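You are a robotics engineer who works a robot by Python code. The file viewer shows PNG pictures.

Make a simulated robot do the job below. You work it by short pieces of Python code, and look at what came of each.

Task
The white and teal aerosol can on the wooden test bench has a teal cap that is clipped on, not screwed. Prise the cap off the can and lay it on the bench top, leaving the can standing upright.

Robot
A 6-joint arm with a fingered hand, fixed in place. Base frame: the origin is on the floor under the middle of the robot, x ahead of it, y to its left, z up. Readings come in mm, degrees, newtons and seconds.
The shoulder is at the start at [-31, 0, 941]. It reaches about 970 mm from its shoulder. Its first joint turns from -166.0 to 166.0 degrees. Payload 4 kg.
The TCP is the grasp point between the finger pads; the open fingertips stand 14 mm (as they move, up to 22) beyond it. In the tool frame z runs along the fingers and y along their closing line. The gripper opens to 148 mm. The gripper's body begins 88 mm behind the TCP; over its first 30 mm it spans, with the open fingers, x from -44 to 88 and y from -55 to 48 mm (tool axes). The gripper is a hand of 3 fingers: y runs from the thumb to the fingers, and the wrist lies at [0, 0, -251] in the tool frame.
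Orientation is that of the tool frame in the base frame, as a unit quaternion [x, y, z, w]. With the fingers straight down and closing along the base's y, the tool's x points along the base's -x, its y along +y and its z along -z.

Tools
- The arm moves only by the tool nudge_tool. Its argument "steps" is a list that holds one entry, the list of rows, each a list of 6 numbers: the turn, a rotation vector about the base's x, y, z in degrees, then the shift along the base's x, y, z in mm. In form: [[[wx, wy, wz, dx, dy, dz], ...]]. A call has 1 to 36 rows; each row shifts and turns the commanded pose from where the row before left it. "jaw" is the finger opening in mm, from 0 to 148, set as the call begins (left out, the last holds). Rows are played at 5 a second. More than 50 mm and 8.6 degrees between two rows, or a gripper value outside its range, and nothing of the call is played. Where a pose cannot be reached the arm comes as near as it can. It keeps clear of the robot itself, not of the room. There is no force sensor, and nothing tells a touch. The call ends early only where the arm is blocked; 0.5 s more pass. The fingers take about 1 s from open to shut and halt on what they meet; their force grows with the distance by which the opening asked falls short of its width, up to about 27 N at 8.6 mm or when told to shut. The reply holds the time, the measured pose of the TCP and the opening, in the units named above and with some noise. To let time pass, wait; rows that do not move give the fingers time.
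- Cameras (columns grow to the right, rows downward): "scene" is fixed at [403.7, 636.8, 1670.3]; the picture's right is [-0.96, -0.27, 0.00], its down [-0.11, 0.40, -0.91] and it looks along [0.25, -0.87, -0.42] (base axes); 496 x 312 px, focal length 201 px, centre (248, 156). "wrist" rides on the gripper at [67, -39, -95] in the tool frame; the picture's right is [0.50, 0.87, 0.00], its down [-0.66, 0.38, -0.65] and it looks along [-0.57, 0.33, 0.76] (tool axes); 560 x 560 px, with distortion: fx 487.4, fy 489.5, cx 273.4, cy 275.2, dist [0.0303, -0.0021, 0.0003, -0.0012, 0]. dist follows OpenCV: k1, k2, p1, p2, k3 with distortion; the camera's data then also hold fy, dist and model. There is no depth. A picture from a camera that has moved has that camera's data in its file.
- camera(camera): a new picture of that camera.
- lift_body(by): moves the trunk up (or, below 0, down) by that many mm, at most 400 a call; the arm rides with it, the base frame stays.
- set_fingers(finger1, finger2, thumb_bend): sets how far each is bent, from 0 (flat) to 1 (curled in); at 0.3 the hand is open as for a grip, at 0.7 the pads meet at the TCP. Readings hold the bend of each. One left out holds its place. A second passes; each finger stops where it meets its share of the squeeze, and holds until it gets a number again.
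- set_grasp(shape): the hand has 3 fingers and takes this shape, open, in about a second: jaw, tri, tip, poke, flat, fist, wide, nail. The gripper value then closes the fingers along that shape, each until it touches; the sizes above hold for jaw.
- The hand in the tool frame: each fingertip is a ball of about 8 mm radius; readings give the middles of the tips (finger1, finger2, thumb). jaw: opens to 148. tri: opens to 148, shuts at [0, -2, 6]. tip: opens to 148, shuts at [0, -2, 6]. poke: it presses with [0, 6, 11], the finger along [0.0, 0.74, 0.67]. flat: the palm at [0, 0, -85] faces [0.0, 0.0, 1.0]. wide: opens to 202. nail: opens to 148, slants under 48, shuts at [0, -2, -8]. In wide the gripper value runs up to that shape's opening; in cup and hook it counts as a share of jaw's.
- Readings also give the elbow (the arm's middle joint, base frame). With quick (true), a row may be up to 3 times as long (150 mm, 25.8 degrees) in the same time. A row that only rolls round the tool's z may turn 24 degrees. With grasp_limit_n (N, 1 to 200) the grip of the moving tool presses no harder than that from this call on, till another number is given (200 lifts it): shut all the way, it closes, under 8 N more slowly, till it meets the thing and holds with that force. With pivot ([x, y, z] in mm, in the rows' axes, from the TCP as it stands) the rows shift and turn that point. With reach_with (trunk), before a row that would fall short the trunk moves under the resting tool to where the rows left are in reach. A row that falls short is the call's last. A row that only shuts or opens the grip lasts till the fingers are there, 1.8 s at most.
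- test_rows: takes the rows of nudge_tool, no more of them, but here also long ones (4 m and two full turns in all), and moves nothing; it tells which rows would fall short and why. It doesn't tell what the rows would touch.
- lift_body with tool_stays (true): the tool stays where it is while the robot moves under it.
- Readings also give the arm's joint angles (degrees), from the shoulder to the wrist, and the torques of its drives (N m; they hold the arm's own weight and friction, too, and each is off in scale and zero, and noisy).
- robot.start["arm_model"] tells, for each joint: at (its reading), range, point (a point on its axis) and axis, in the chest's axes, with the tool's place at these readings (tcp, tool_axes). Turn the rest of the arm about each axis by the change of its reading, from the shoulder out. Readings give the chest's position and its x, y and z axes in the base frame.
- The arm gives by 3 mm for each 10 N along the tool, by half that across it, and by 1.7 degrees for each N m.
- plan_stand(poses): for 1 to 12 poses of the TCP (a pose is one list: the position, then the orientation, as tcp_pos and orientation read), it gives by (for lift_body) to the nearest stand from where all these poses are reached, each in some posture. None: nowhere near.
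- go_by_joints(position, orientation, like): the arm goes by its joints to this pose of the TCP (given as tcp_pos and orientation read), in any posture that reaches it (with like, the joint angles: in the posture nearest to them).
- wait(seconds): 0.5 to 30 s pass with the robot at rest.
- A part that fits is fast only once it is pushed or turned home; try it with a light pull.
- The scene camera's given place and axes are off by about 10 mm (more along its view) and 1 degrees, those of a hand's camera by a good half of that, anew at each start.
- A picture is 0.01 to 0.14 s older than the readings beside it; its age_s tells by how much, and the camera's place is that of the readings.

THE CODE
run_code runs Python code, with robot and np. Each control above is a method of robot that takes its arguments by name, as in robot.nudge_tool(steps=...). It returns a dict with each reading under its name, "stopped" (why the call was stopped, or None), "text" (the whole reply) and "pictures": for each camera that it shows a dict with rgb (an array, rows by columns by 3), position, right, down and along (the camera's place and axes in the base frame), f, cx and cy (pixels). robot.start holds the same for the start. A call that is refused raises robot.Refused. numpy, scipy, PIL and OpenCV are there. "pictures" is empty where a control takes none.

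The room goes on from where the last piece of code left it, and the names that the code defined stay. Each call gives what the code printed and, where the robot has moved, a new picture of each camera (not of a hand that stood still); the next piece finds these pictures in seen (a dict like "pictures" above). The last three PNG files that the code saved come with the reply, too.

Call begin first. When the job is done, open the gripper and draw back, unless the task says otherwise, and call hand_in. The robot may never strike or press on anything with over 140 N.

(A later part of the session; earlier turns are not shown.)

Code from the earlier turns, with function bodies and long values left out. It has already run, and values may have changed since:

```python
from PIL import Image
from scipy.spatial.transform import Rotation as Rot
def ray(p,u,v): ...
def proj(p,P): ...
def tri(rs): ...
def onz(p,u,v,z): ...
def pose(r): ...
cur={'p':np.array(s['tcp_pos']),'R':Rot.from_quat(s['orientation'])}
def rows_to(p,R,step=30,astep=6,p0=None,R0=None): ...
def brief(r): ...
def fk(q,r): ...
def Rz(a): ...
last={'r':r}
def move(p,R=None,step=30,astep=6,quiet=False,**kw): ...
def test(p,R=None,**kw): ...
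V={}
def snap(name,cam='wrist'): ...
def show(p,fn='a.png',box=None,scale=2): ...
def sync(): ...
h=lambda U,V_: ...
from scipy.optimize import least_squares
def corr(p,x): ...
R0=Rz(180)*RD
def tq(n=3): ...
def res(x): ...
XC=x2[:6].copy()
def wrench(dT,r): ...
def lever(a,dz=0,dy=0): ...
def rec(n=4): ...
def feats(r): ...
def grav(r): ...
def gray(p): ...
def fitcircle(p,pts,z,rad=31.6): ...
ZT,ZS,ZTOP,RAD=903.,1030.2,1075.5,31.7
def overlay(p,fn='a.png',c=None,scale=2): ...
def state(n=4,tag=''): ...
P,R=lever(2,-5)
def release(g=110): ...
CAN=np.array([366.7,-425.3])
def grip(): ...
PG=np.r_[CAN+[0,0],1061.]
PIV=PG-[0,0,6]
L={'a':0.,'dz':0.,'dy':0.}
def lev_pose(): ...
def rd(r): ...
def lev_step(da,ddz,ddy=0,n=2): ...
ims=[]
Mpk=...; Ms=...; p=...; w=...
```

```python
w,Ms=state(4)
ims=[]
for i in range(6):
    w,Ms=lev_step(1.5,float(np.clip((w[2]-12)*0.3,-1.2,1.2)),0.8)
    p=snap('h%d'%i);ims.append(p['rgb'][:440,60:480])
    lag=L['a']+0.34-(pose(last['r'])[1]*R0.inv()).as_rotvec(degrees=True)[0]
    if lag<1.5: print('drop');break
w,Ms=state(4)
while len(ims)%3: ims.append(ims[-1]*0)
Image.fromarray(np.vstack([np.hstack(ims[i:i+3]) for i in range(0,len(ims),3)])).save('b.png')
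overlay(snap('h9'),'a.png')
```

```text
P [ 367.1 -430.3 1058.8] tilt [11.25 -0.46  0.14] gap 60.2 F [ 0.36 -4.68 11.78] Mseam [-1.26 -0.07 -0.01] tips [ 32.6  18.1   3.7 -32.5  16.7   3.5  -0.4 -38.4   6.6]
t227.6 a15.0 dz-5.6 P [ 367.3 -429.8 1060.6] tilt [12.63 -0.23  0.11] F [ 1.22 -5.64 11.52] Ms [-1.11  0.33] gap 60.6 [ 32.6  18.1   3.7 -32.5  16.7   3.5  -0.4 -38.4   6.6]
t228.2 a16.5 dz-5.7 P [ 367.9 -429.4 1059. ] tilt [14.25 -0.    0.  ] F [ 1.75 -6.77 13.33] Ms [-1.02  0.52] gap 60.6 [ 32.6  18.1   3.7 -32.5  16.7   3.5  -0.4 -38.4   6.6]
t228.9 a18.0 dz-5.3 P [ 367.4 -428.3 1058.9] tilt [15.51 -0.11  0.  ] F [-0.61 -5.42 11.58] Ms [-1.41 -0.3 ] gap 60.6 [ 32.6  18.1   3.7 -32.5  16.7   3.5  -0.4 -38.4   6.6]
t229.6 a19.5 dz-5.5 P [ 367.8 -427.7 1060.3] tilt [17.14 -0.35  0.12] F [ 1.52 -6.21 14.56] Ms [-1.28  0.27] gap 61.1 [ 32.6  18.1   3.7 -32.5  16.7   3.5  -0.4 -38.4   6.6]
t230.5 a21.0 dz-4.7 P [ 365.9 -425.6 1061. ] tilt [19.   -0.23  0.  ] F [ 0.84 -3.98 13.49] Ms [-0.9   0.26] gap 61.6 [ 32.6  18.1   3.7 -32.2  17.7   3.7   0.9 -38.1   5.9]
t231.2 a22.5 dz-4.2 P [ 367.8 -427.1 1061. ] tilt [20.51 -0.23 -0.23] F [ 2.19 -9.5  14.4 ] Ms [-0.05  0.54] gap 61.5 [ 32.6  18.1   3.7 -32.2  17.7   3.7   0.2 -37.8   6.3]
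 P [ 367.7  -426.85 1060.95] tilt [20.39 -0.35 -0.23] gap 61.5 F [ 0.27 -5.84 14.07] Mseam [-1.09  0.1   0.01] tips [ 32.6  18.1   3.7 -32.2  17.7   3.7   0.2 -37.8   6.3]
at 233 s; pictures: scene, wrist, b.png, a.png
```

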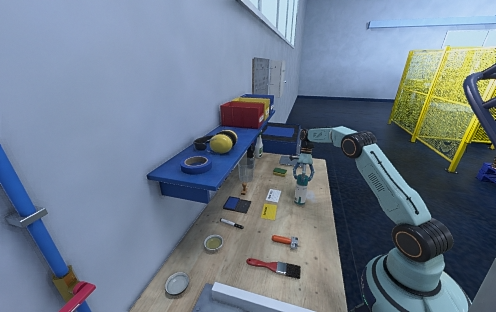

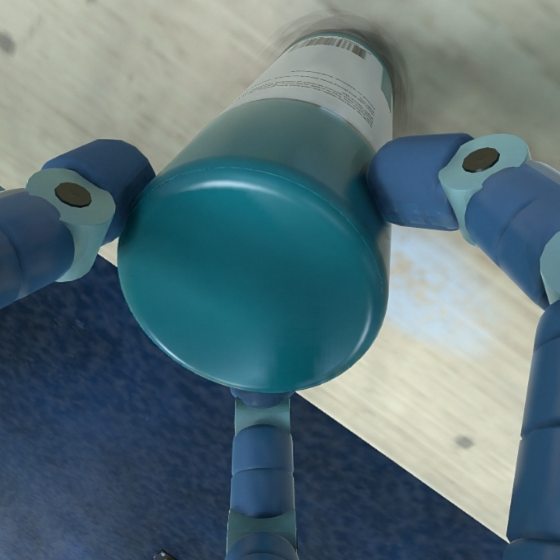

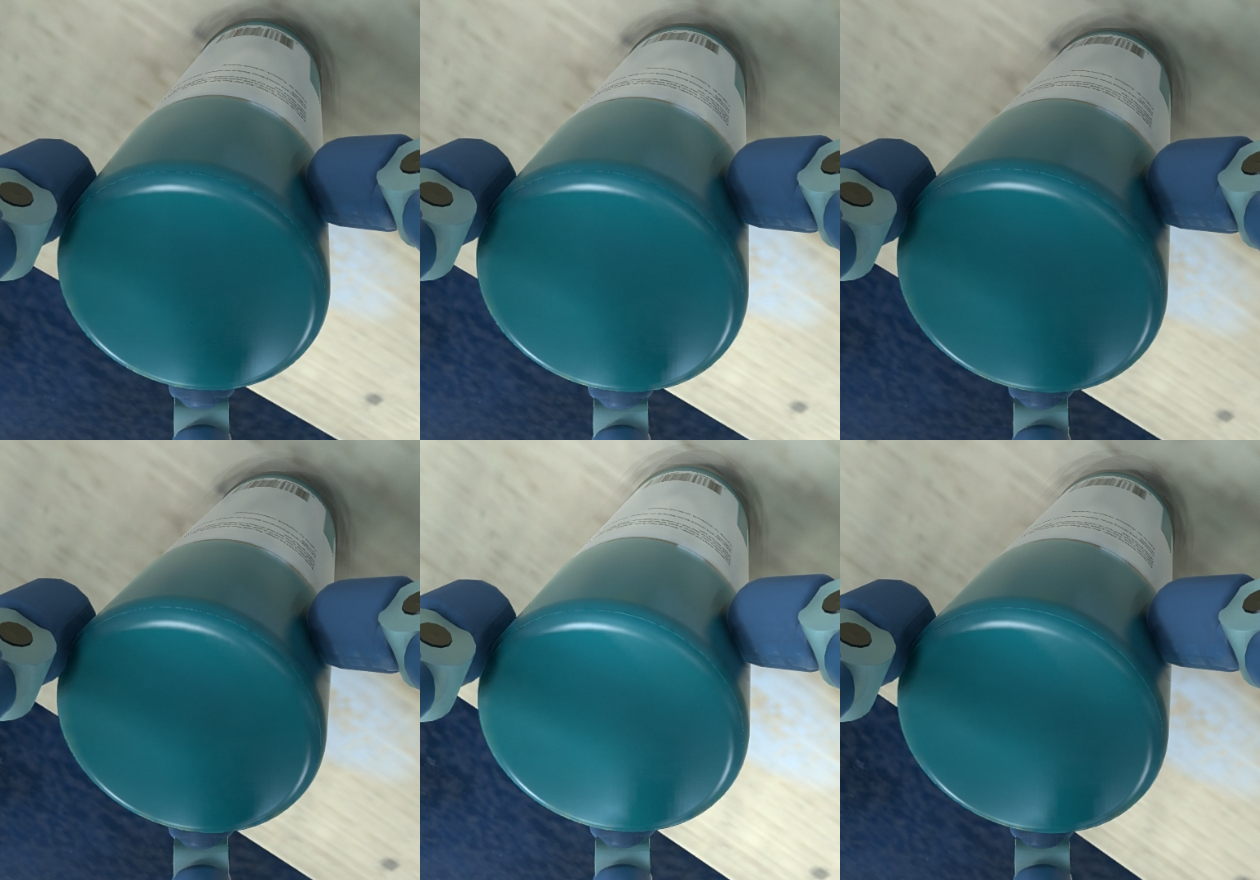

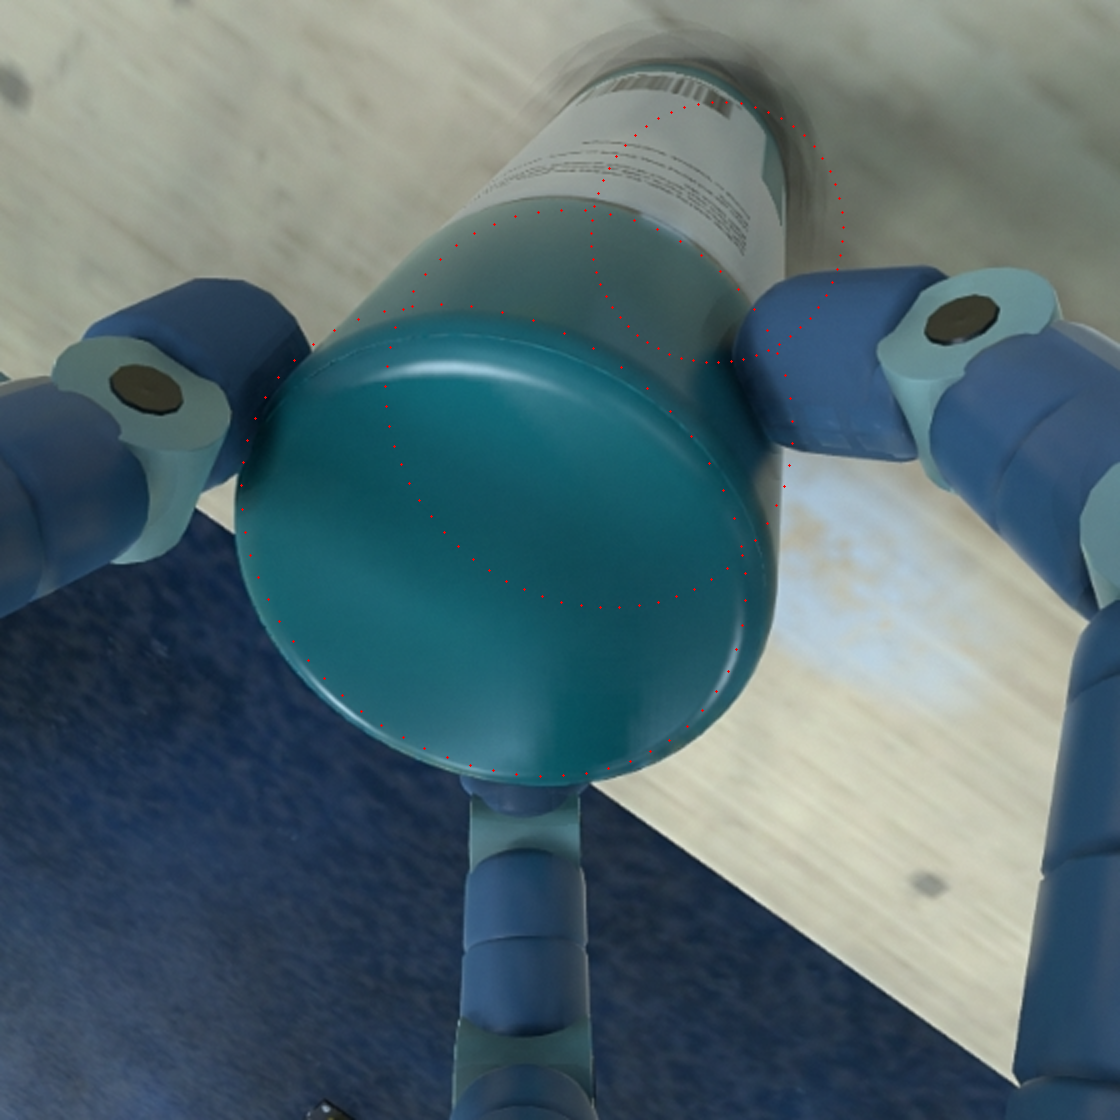

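```python
show(V['h9'],'a.png',(150,20,420,200),5)
show(V['g8'],'b.png',(150,10,420,190),5)
for i in range(5):
    w,Ms=lev_step(-2,float(np.clip((w[2]-5)*0.3,-1.2,1.2)),0)
state(4)
overlay(snap('i0'),'c.png')
```

```text
t233.9 a20.5 dz-3.0 P [ 366.5 -425.2 1061.2] tilt [19.   -0.12  0.12] F [-2.18  1.12 12.96] Ms [-1.86 -0.61] gap 62.1 [ 33.7  17.7   3.8 -32.4  18.    4.7  -0.3 -37.6   4.8]
t234.6 a18.5 dz-1.8 P [ 368.1 -424.3 1060.7] tilt [17.72 -0.    0.  ] F [-1.09 -1.99 11.09] Ms [-0.61 -0.25] gap 62.0 [ 33.7  17.7   3.8 -31.2  17.6   4.8   0.3 -36.6   5.2]
t235.6 a16.5 dz-0.6 P [ 368.1 -423.1 1061.9] tilt [15.87 -0.    0.12] F [-0.08 -1.3   8.39] Ms [-0.44  0.17] gap 61.2 [ 33.5  19.5   5.2 -30.5  19.1   5.    0.1 -36.9   4. ]
t236.3 a14.5 dz0.4 P [ 370.3 -424.3 1062.2] tilt [14.25  0.11  0.11] F [ 1.38 -2.04  7.39] Ms [0.33 0.38] gap 61.3 [ 33.5  19.5   5.2 -30.5  19.1   5.    0.1 -36.9   4. ]
t237.2 a12.5 dz1.1 P [ 367.3 -421.7 1063.1] tilt [12.63 -0.    0.34] F [-1.45  3.97  6.85] Ms [-0.91 -0.39] gap 60.9 [ 33.   19.3   6.3 -31.6  19.    6.4   0.1 -36.9   4. ]
 P [ 367.3 -421.9 1063.2] tilt [12.63 -0.    0.34] gap 60.8 F [0.16 0.61 7.31] Mseam [0.07 0.01 0.03] tips [ 34.3  19.5   4.9 -31.6  19.    6.4   0.1 -36.9   4. ]
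at 239 s; pictures: scene, wrist, a.png, b.png, c.png
```

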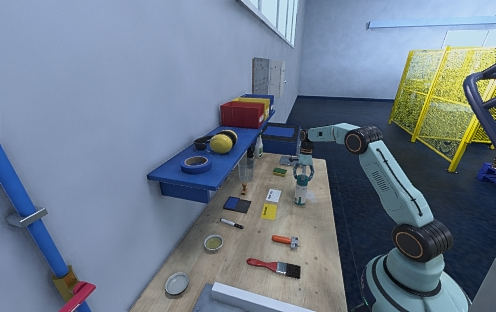

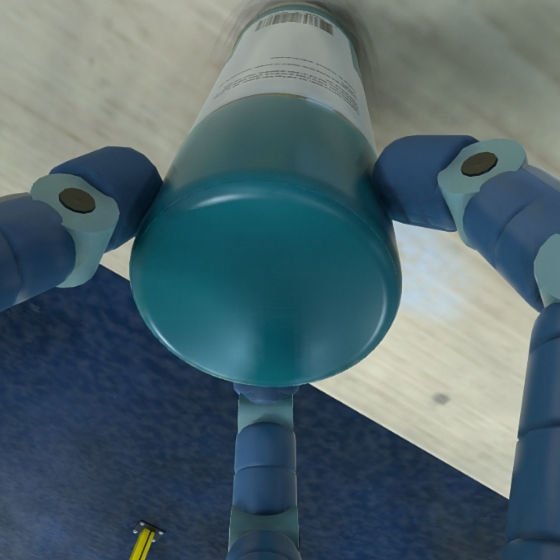

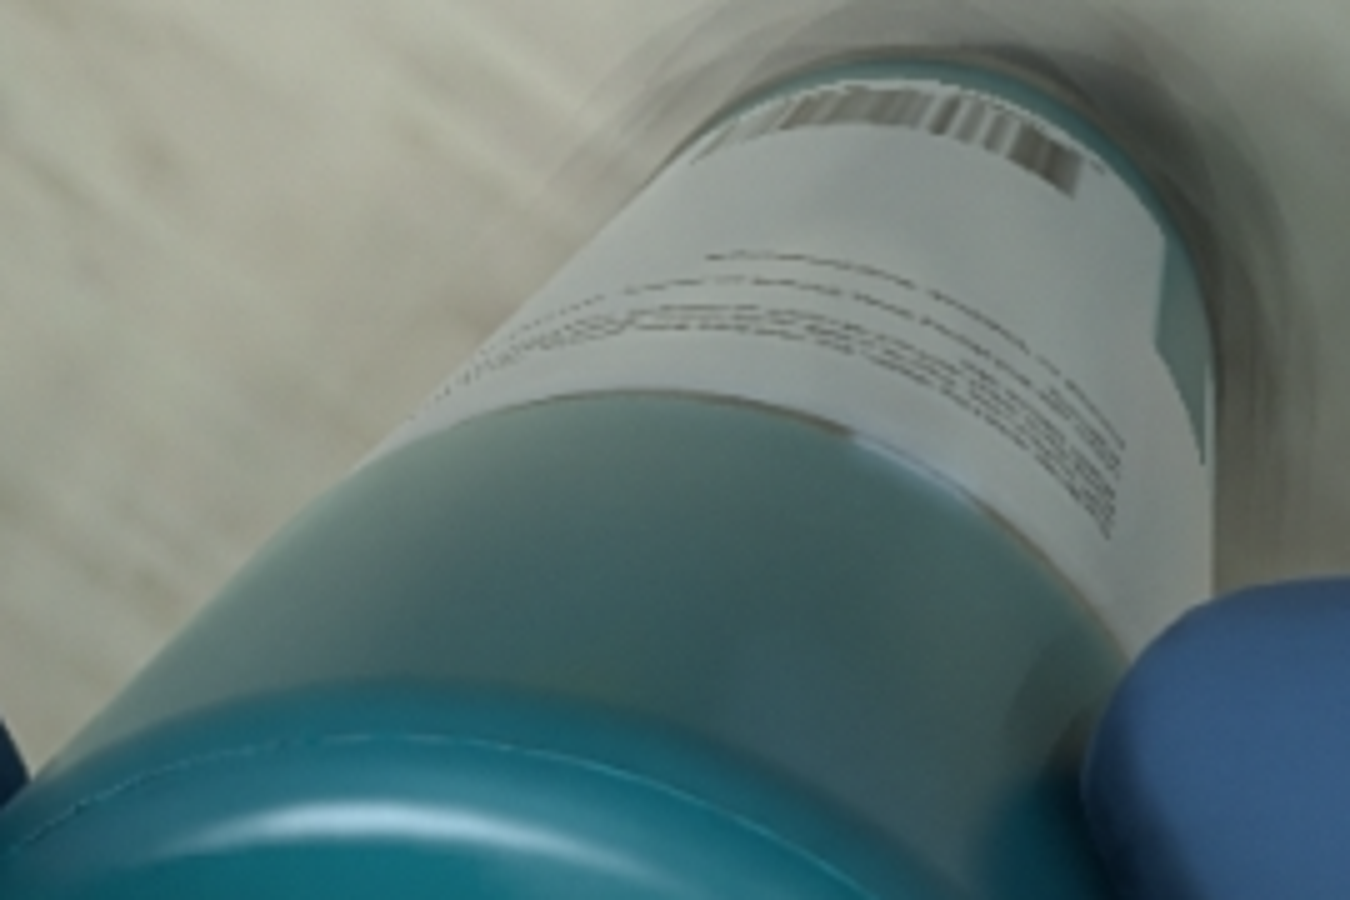

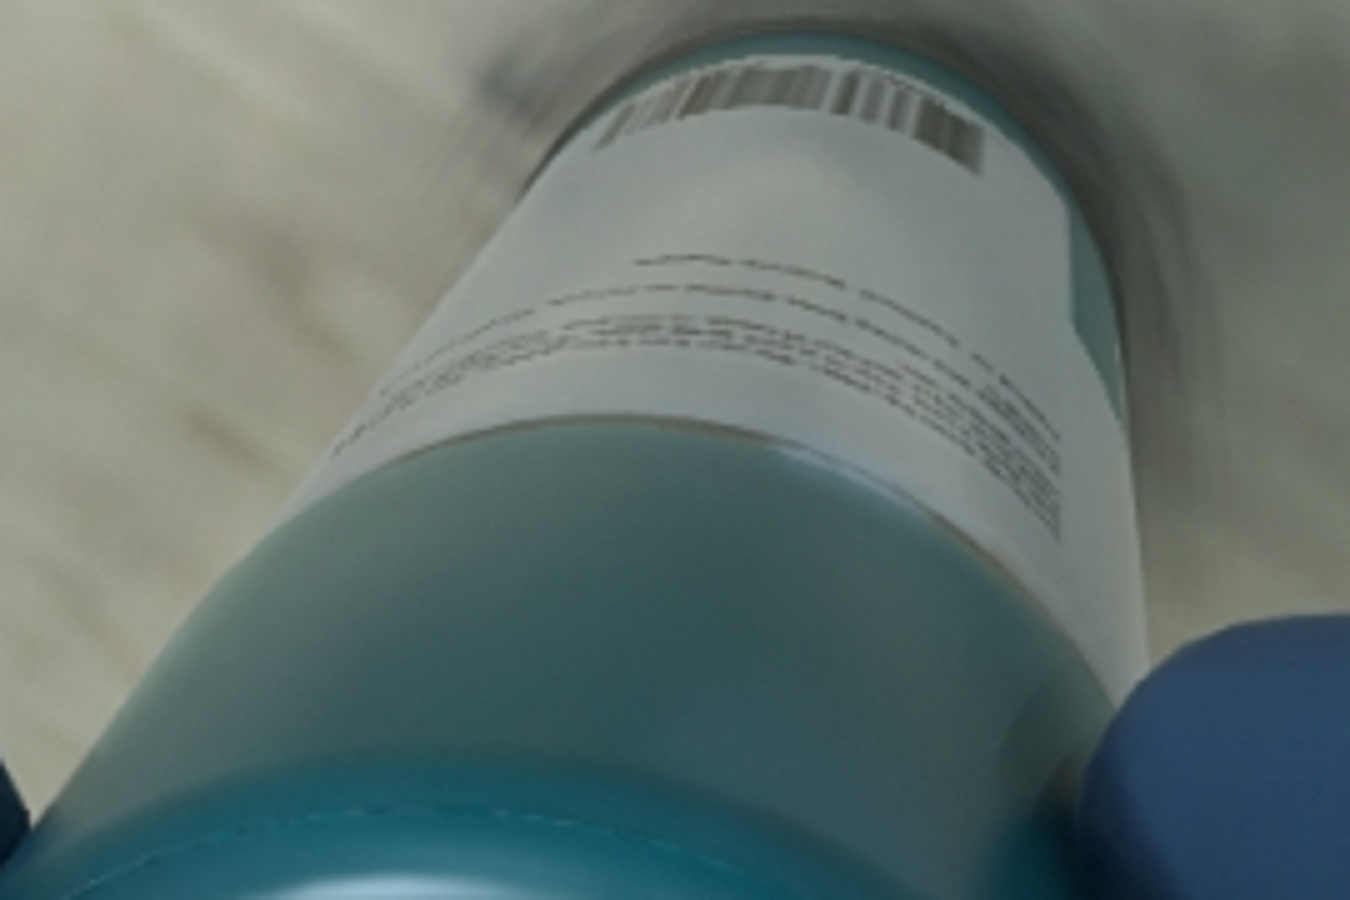

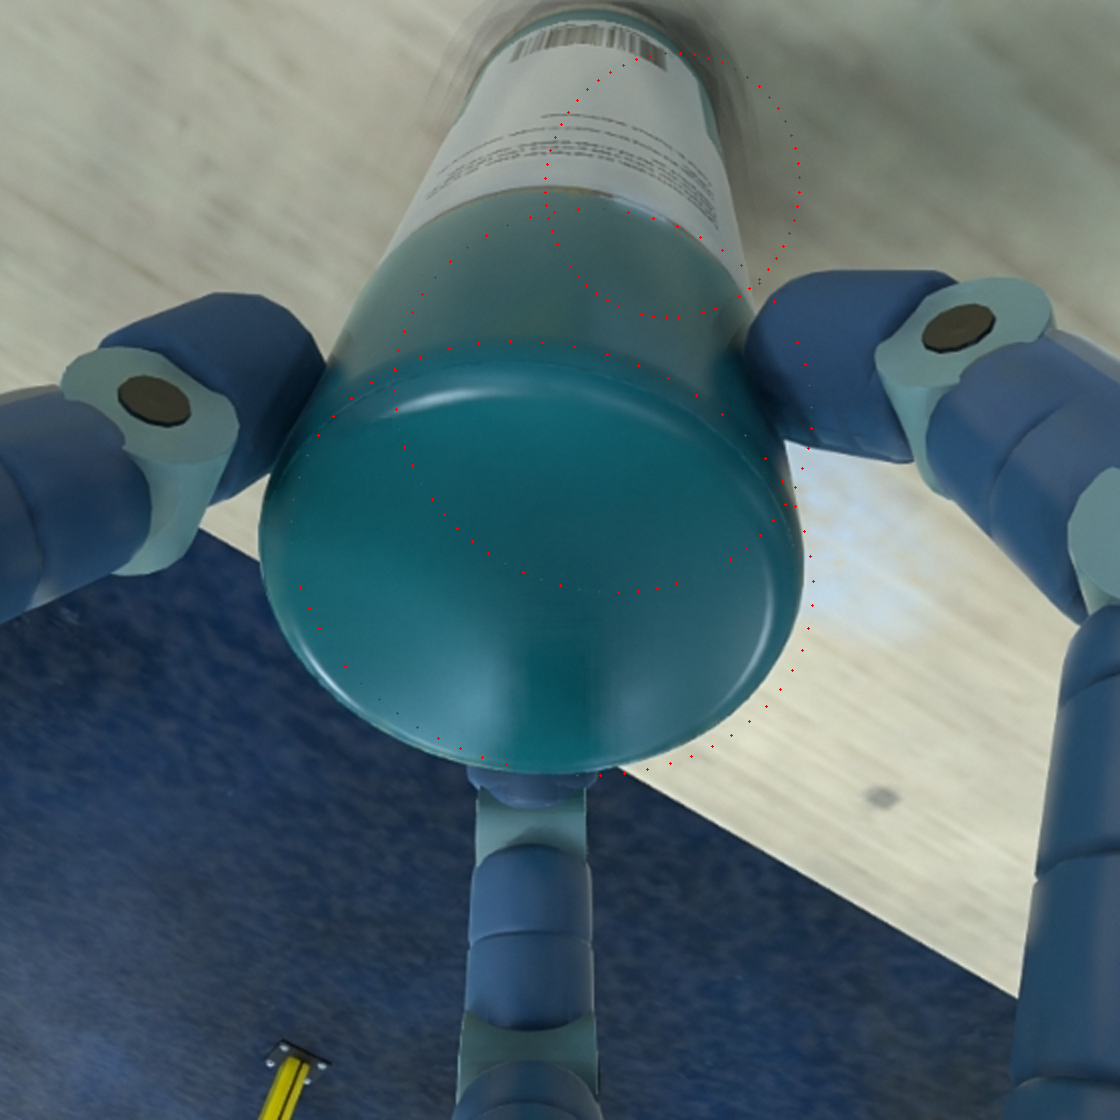

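```python
def canfit(p,bot,seam,top,sl,x0=None):
    cam=corr(p,XC)
    def res(x):
        Rc=Rot.from_rotvec(np.radians([x[3],x[4],0]));b=x[:3]
        def loc(u):
            o,d=ray(cam,*u);return Rc.inv().apply(o-b),Rc.inv().apply(d)
        out=[]
        for pts,z,rr in ((bot,1,32.1),(seam,ZS-ZT,31.6),(top,ZTOP-ZT-2,30.1)):
            for u in pts:
                o,d=loc(u);q=o+d*(z-o[2])/d[2];out.append(np.linalg.norm(q[:2])-rr)
        for u in sl:
            o,d=loc(u);n=np.array([-d[1],d[0]]);n/=np.linalg.norm(n);out.append(abs(n@o[:2])-31.6)
        return out
    so=least_squares(res,np.r_[CAN,ZT,0,0] if x0 is None else x0)
    print('base',so.x[:3],'tilt',so.x[3:],'rms',np.sqrt(np.mean(so.fun**2)));return so.x
H=lambda l:[h(*u) for u in l]
xf=canfit(V['i0'],H([(590,5),(500,42),(690,58)]),H([(555,192),(450,222),(680,232),(745,297)]),H([(555,774),(400,740),(700,745),(300,655),(790,640)]),H([(390,252),(335,342),(737,240),(792,470),(440,150),(720,160)]))
```

```text
base [ 364.39 -401.92  906.98] tilt [7.67 0.81] rms 0.37105418737890217
at 239 s; pictures: none, as the robot has not moved
```

```python
w,Ms=lev_step(0,8,0,n=6)
w,Ms=lev_step(-7.7,0,-3,n=10)
state(3)
overlay(snap('i1'),'a.png')
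```

```text
t240.7 a12.5 dz9.1 P [ 367.2 -423.1 1066.6] tilt [12.74  0.23  0.23] F [ 0.89 -0.75 -3.1 ] Ms [0.2  0.28] gap 61.1 [ 34.1  19.4   6.2 -31.6  19.    6.4   0.1 -36.9   4. ]
t243.1 a4.8 dz9.1 P [ 368.  -424.1 1068.5] tilt [4.93 0.34 0.  ] F [-0.01 -0.58 -3.07] Ms [ 0.28 -0.06] gap 60.3 [ 34.1  19.4   6.2 -31.6  19.    6.4   0.1 -36.9   4. ]
 P [ 367.9 -424.  1068.4] tilt [4.93 0.34 0.  ] gap 60.4 F [-0.11  0.35 -2.86] Mseam [-0.09 -0.05 -0.01] tips [ 32.8  20.5   5.5 -31.6  19.    6.4   0.  -36.3   5.5]
at 245 s; pictures: scene, wrist, a.png
```

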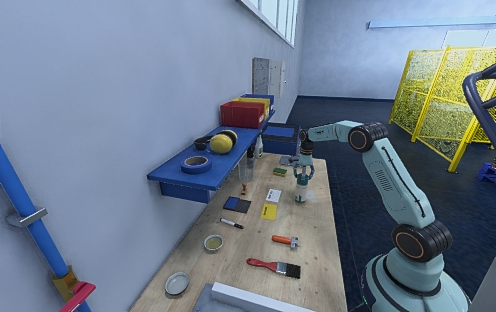

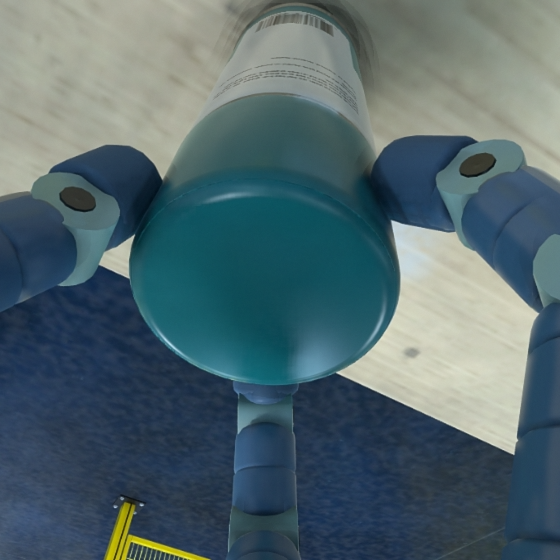

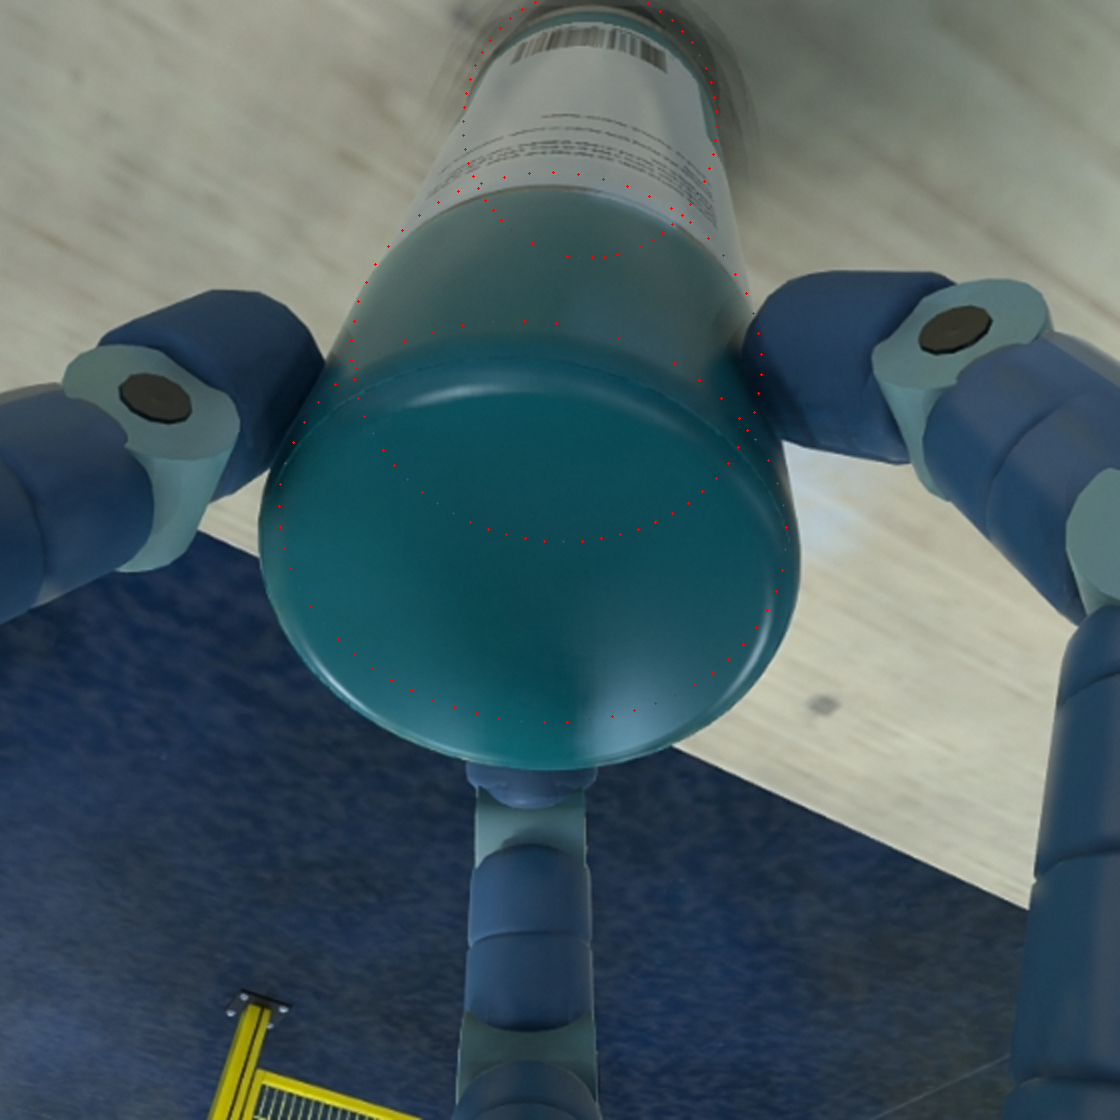

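```python
w,Ms=lev_step(0,-9,0,n=8)
for i in range(8):
    w,Ms=lev_step(0,-2,0)
    if w[2]>15: break
ims=[]
for i in range(9):
    w,Ms=lev_step(2,float(np.clip((w[2]-21)*0.3,-1.5,1.2)),1.0)
    p=snap('j%d'%i);ims.append(p['rgb'][:440,60:480])
    lag=L['a']+0.34-(pose(last['r'])[1]*R0.inv()).as_rotvec(degrees=True)[0]
    if i>3 and lag<1.2: print('drop');break
w,Ms=state(4)
while len(ims)%3: ims.append(ims[-1]*0)
Image.fromarray(np.vstack([np.hstack(ims[i:i+3]) for i in range(0,len(ims),3)])).save('b.png')
overlay(snap('j9'),'a.png')
```

```text
t246.4 a4.8 dz0.1 P [ 367.3 -425.1 1060.2] tilt [4.93 0.34 0.11] F [-2.43  2.35  1.41] Ms [-0.76 -0.48] gap 60.0 [ 32.8  19.9   6.2 -31.6  19.    6.4   0.  -36.3   5.5]
t247.3 a4.8 dz-1.9 P [ 366.5 -424.9 1060.7] tilt [4.59 0.23 0.11] F [-3.97  1.23  7.33] Ms [-0.67 -0.71] gap 59.9 [ 32.8  19.9   6.2 -31.6  19.    6.4   0.  -36.3   5.5]
t247.8 a4.8 dz-3.9 P [ 366.  -425.8 1059.4] tilt [4.59 0.11 0.11] F [ 0.7  -4.6   9.65] Ms [0.88 0.7 ] gap 59.9 [ 33.7  19.3   5.7 -31.6  19.    6.4   0.  -36.3   5.5]
t248.5 a4.8 dz-5.9 P [ 365.9 -426.2 1059.1] tilt [4.59 0.11 0.11] F [-3.91  0.21 13.46] Ms [-0.54 -0.35] gap 59.9 [ 33.2  19.2   5.1 -31.6  19.    6.4   0.  -36.3   5.5]
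t249.1 a4.8 dz-7.9 P [ 365.7 -425.5 1058.9] tilt [ 4.59 -0.    0.11] F [-0.49 -5.77 18.26] Ms [0.87 0.59] gap 59.9 [ 33.2  19.2   5.1 -31.6  19.    6.4   0.  -36.3   5.5]
t249.8 a6.8 dz-8.7 P [ 367.4 -425.  1058.5] tilt [ 6.54 -0.34  0.23] F [-2.67 -3.62 16.46] Ms [0.24 0.08] gap 60.4 [ 32.2  19.8   5.5 -33.3  17.6   4.6   0.  -36.3   5.5]
t251.0 a8.8 dz-10.1 P [ 364.5 -424.7 1058.7] tilt [ 8.26 -0.23  0.  ] F [-5.25 -0.82 17.21] Ms [-0.85 -0.74] gap 61.0 [ 30.2  21.    4.2 -34.3  16.9   5.5   0.  -36.3   5.5]
t251.7 a10.8 dz-11.2 P [ 365.  -424.8 1058.4] tilt [ 9.87 -0.34  0.11] F [-3.24 -3.92 19.28] Ms [-0.24  0.24] gap 60.9 [ 30.   20.7   3.8 -33.8  16.2   5.3   0.  -36.7   4.8]
t252.5 a12.8 dz-11.8 P [ 364.8 -424.4 1057.9] tilt [11.48 -0.11  0.23] F [-1.65 -5.43 20.02] Ms [-0.23  0.44] gap 61.4 [ 28.7  20.8   2.6 -35.2  14.9   4.5   0.3 -38.3   5.6]
t253.3 a14.8 dz-12.0 P [ 364.9 -424.2 1057.5] tilt [13.1  -0.23  0.23] F [ 0.12 -9.88 21.2 ] Ms [0.22 0.73] gap 61.6 [ 28.7  20.8   2.6 -35.2  14.9   4.5   0.3 -38.3   5.6]
t254.1 a16.8 dz-12.0 P [ 365.7 -422.  1055.8] tilt [14.93 -0.11  0.11] F [-0.97 -2.94 20.58] Ms [-1.15  0.18] gap 61.6 [ 28.9  20.4   3.1 -34.7  14.2   4.5   0.3 -38.8   6.4]
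t254.9 a18.8 dz-12.1 P [ 366.  -422.2 1055.4] tilt [16.68 -0.23  0.12] F [-2.24 -5.46 18.82] Ms [-1.16 -0.33] gap 61.7 [ 28.6  19.7   1.5 -34.7  14.2   4.5   0.3 -38.8   6.4]
t255.6 a20.8 dz-12.8 P [ 367.7 -421.6 1055.2] tilt [17.95 -0.23  0.  ] F [-0.84 -6.18 18.58] Ms [-1.16  0.39] gap 62.0 [ 28.6  19.7   1.5 -36.1  13.5   3.1   0.6 -39.5   6. ]
t256.3 a22.8 dz-13.5 P [ 367.1 -422.2 1054.7] tilt [19.7 -0.   0. ] F [ 1.24 -9.42 20.71] Ms [-0.74  0.67] gap 62.4 [ 29.4  19.6   1.5 -36.1  13.5   3.1  -0.7 -39.9   6.4]
 P [ 367.1  -422.05 1054.6 ] tilt [19.7   0.12  0.  ] gap 62.4 F [-1.1  -6.18 19.93] Mseam [-1.56  0.06 -0.01] tips [ 29.4  19.6   1.5 -36.1  13.5   3.1  -0.7 -39.9   6.4]
at 258 s; pictures: scene, wrist, b.png, a.png
```

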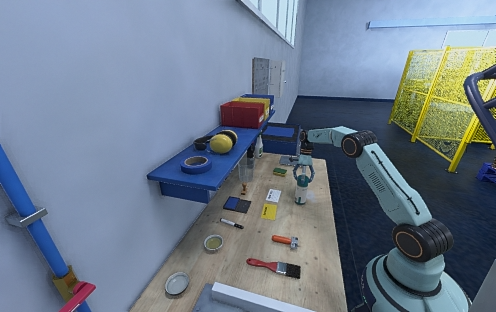

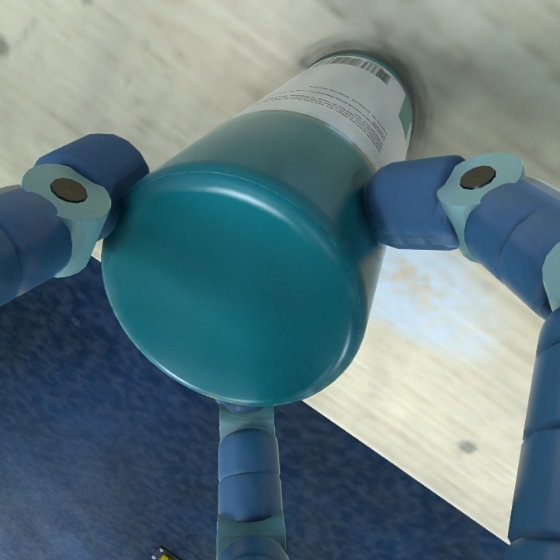

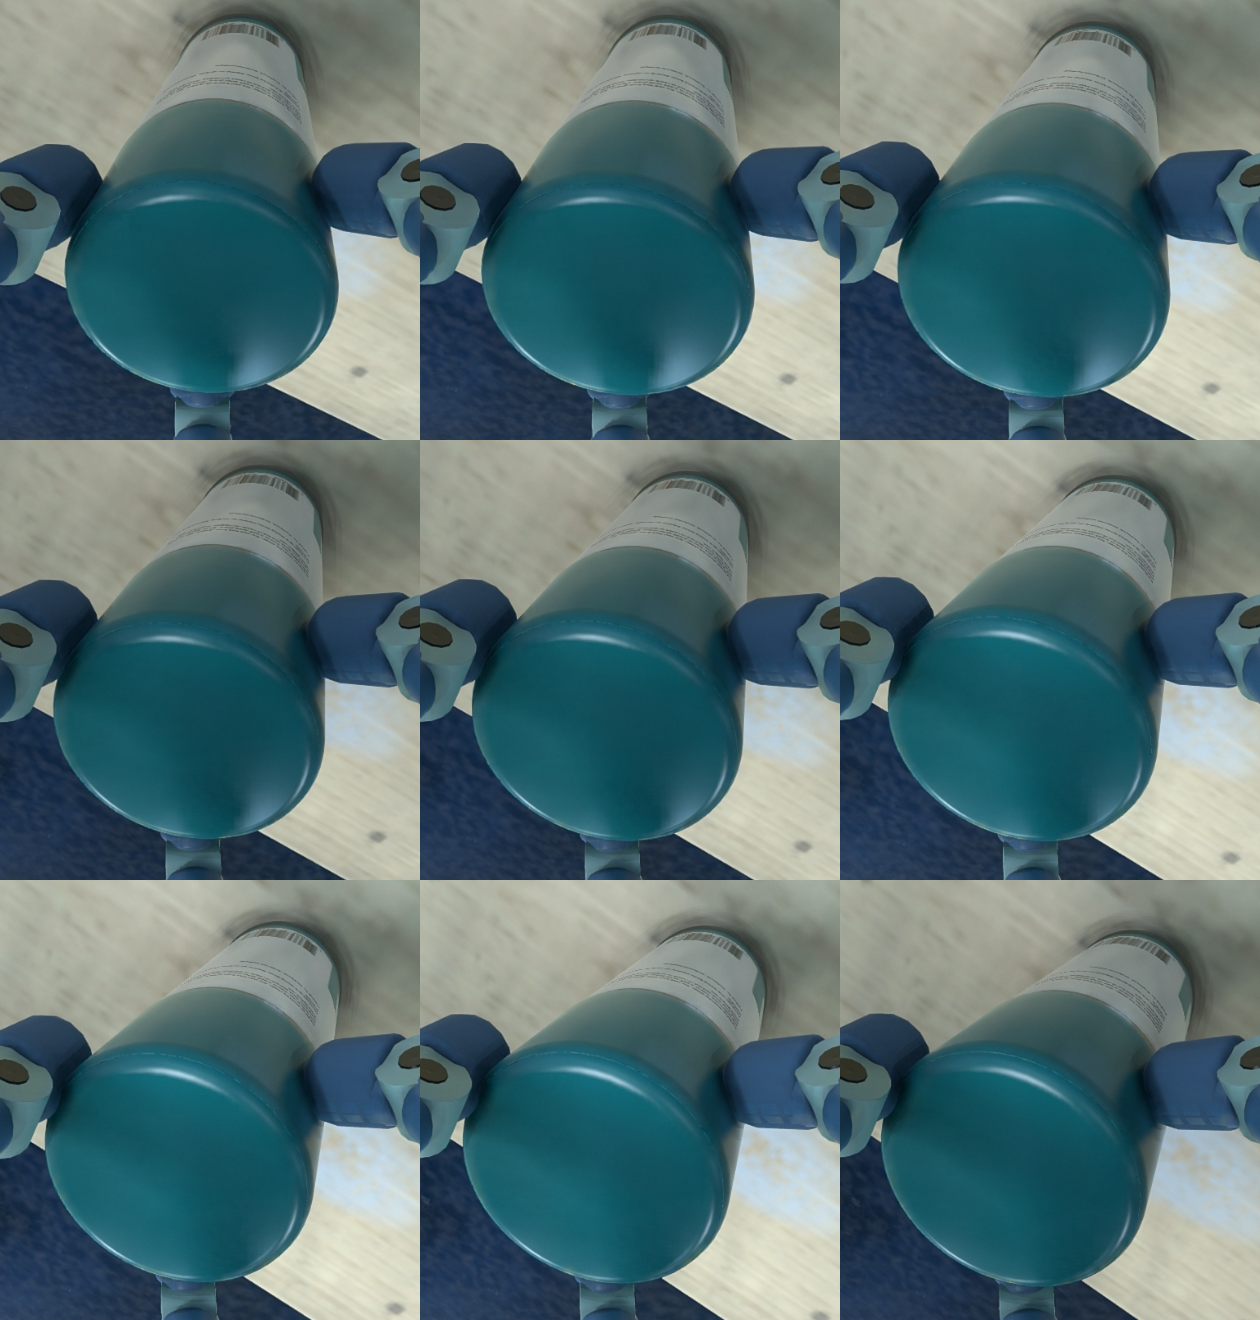

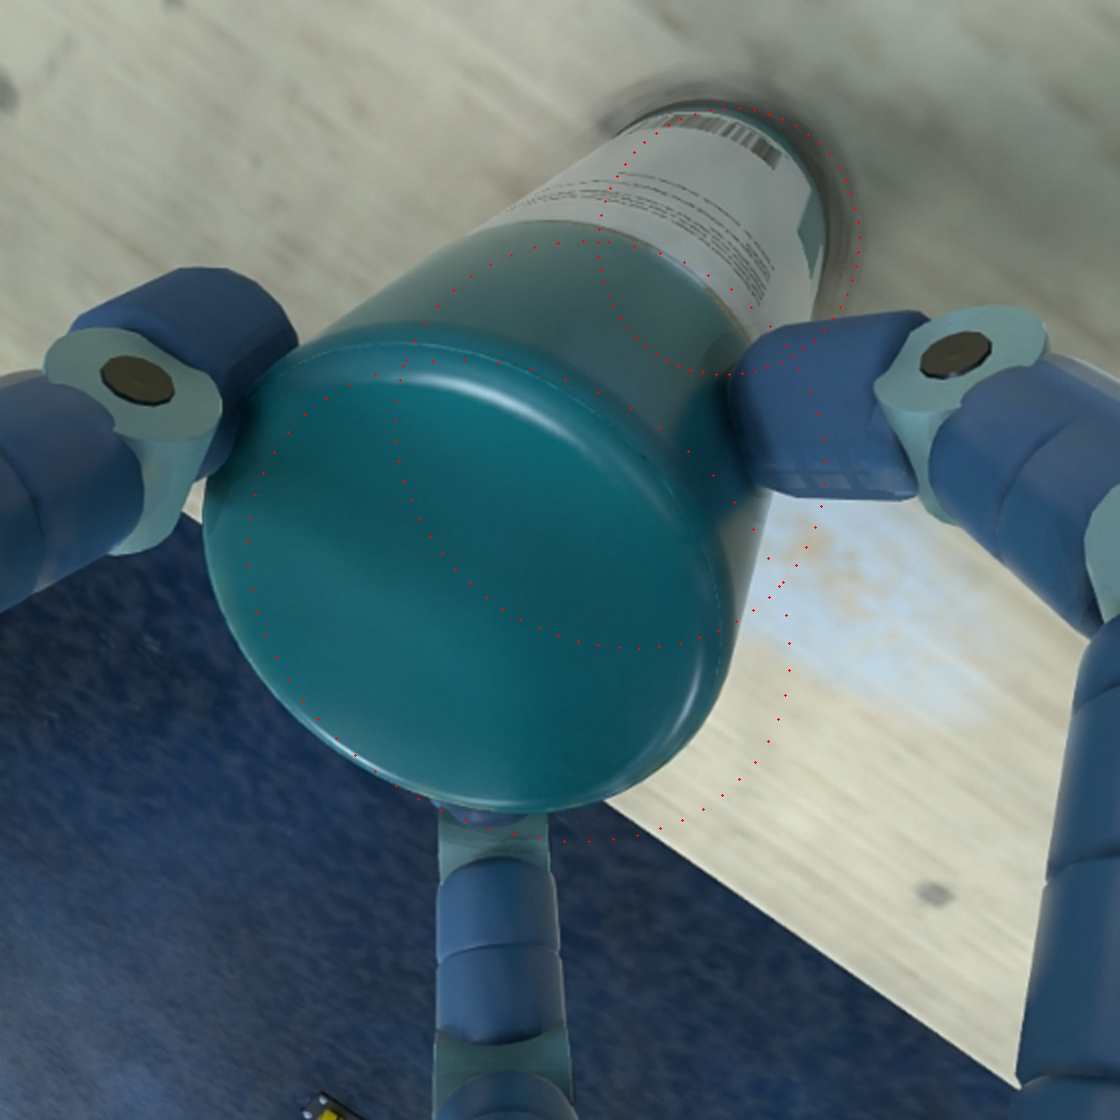

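```python
ims=[]
for i in range(4):
    w,Ms=lev_step(2,float(np.clip((w[2]-19)*0.3,-1.0,1.0)),0.7)
    p=snap('k%d'%i);ims.append(p['rgb'][:440,60:480])
    lag=L['a']+0.34-(pose(last['r'])[1]*R0.inv()).as_rotvec(degrees=True)[0]
    if lag<2.2: print('drop');break
w,Ms=state(4)
Image.fromarray(np.hstack(ims)).save('b.png')
overlay(snap('k9'),'a.png')
```

```text
t259.0 a24.8 dz-13.2 P [ 367.8 -421.2 1054.7] tilt [21.68 -0.12  0.  ] F [-0.13 -5.66 18.94] Ms [-1.72 -0.03] gap 62.4 [ 29.4  19.6   1.5 -36.1  13.5   3.1  -0.7 -39.9   6.4]
t259.7 a26.8 dz-13.2 P [ 366.5 -421.6 1055.9] tilt [23.9  -0.23 -0.12] F [ 0.38 -7.37 21.81] Ms [-1.3   0.28] gap 62.7 [ 28.4  20.1   2.5 -34.6  12.5   2.8  -0.7 -39.9   6.4]
t260.6 a28.8 dz-12.4 P [ 366.1 -421.1 1056.3] tilt [25.88 -0.35  0.12] F [ 0.1  -6.28 22.64] Ms [-1.66  0.15] gap 62.7 [ 28.4  20.1   2.5 -34.6  12.5   2.8  -0.7 -39.9   6.4]
t261.2 a30.8 dz-11.4 P [ 366.  -419.5 1056.5] tilt [28.24 -0.12  0.12] F [  4.34 -11.75  21.73] Ms [0.33 1.14] gap 62.7 [ 30.1  19.8   2.4 -34.7  14.1   2.8  -0.7 -39.9   6.4]
 P [ 366.1  -419.92 1056.5 ] tilt [28.49 -0.12  0.12] gap 62.7 F [ 0.6  -7.   21.19] Mseam [-1.09  0.12  0.05] tips [ 30.1  19.8   2.4 -34.7  14.1   2.8  -0.7 -39.9   6.4]
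at 263 s; pictures: scene, wrist, b.png, a.png
```

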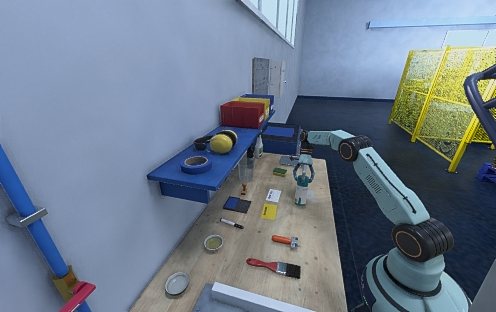

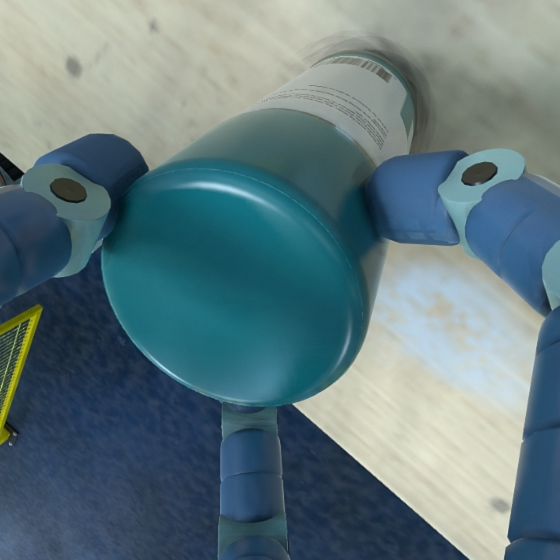

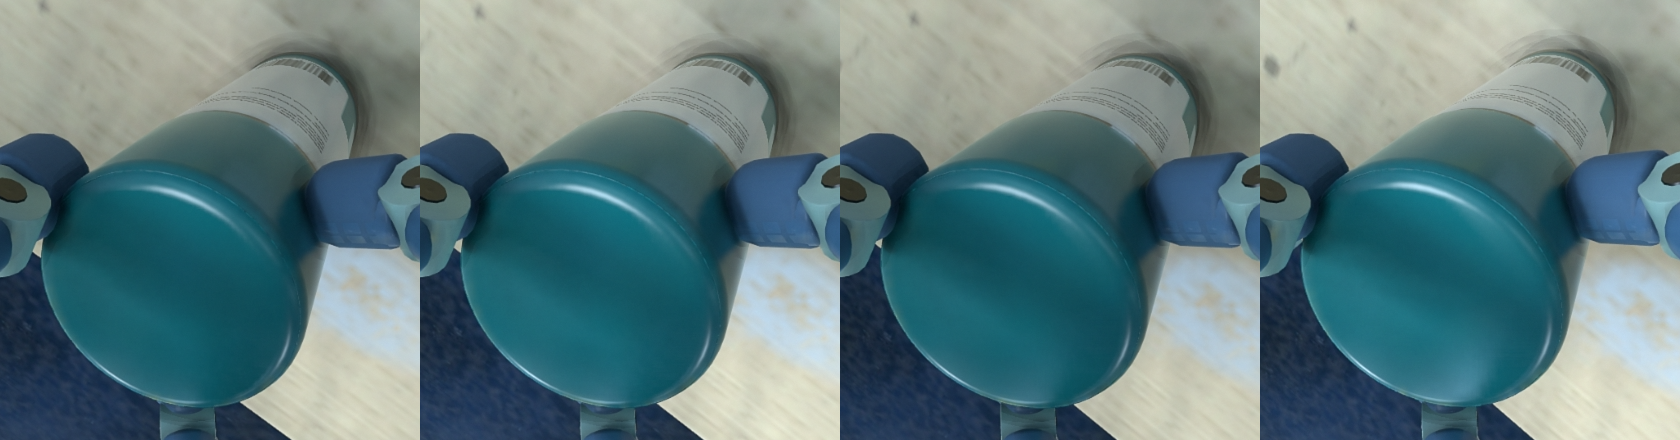

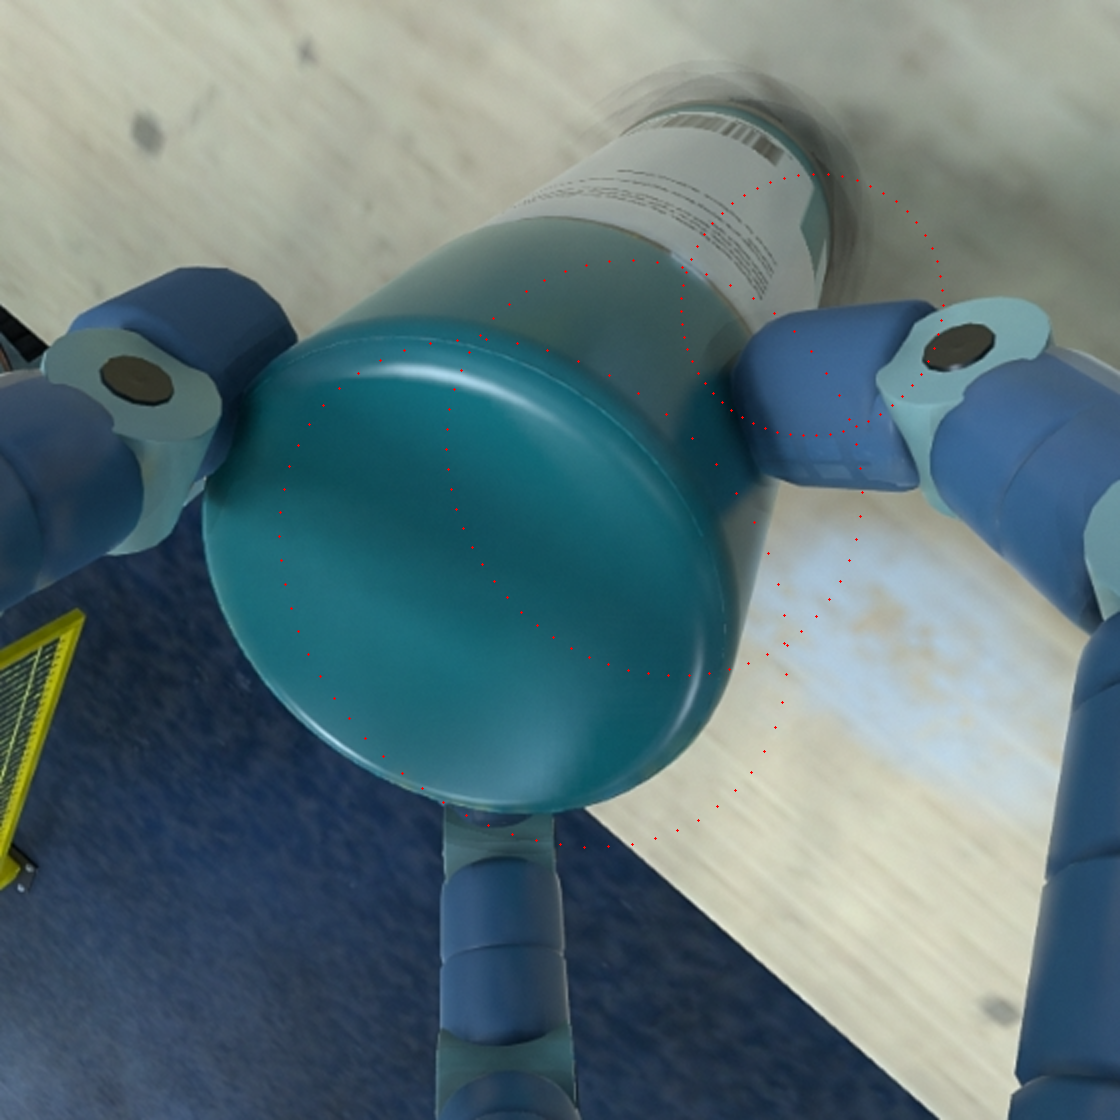

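```python
for i in range(6):
    w,Ms=lev_step(-2,2.6,-1.0,n=3)
w,Ms=lev_step(-1,8,0,n=6)
state(3)
overlay(snap('l0'),'a.png')
```

```text
t264.1 a28.8 dz-8.8 P [ 365.9 -419.  1057.4] tilt [27.07 -0.35  0.12] F [-0.79 -5.3  16.01] Ms [-0.6   0.08] gap 62.3 [ 30.4  19.6   3.4 -34.7  14.1   2.8   0.2 -40.1   6.2]
t265.0 a26.8 dz-6.2 P [ 368.1 -416.2 1057.6] tilt [25.65  0.12 -0.12] F [-2.84 -0.14 11.84] Ms [-1.31 -0.64] gap 62.1 [ 30.4  19.6   3.4 -33.8  13.5   2.9   0.4 -39.2   5.5]
t265.8 a24.8 dz-3.6 P [ 366.  -417.4 1058.8] tilt [24.35  0.12  0.12] F [ 0.98 -4.37  8.94] Ms [0.41 0.33] gap 61.7 [ 30.4  19.6   3.4 -33.7  15.1   3.9   0.4 -39.2   5.5]
t266.8 a22.8 dz-1.0 P [ 366.8 -419.5 1061.1] tilt [22.84 -0.    0.12] F [-1.53  2.17  3.23] Ms [-0.87 -0.35] gap 61.3 [ 31.7  21.2   4.2 -33.7  15.1   3.9  -0.2 -38.5   6. ]
t267.7 a20.8 dz1.6 P [ 366.6 -419.1 1061.4] tilt [21.09 -0.    0.12] F [-0.71  2.05 -0.09] Ms [-0.5  -0.23] gap 61.3 [ 30.3  21.3   4.  -33.7  15.1   3.9  -0.2 -38.5   6. ]
t268.6 a18.8 dz4.2 P [ 366.1 -421.3 1061.7] tilt [19.   -0.12  0.  ] F [ 0.51 -1.15 -2.95] Ms [0.26 0.05] gap 61.2 [ 30.3  21.3   4.  -33.7  15.1   3.9  -0.2 -38.5   6. ]
t270.4 a17.8 dz12.2 P [ 367.3 -419.2 1071.4] tilt [17.83 -0.12  0.  ] F [-2.64  2.32 -3.09] Ms [-0.73 -0.79] gap 60.6 [ 30.8  21.8   3.5 -35.2  14.6   4.5  -0.3 -36.7   6.5]
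 P [ 367.7  -419.33 1070.9 ] tilt [17.83 -0.    0.  ] gap 59.4 F [-0.72  0.93 -3.17] Mseam [-0.34 -0.18 -0.05] tips [ 30.8  21.8   3.5 -35.2  14.6   4.5  -0.3 -36.7   6.5]
at 272 s; pictures: scene, wrist, a.png
```

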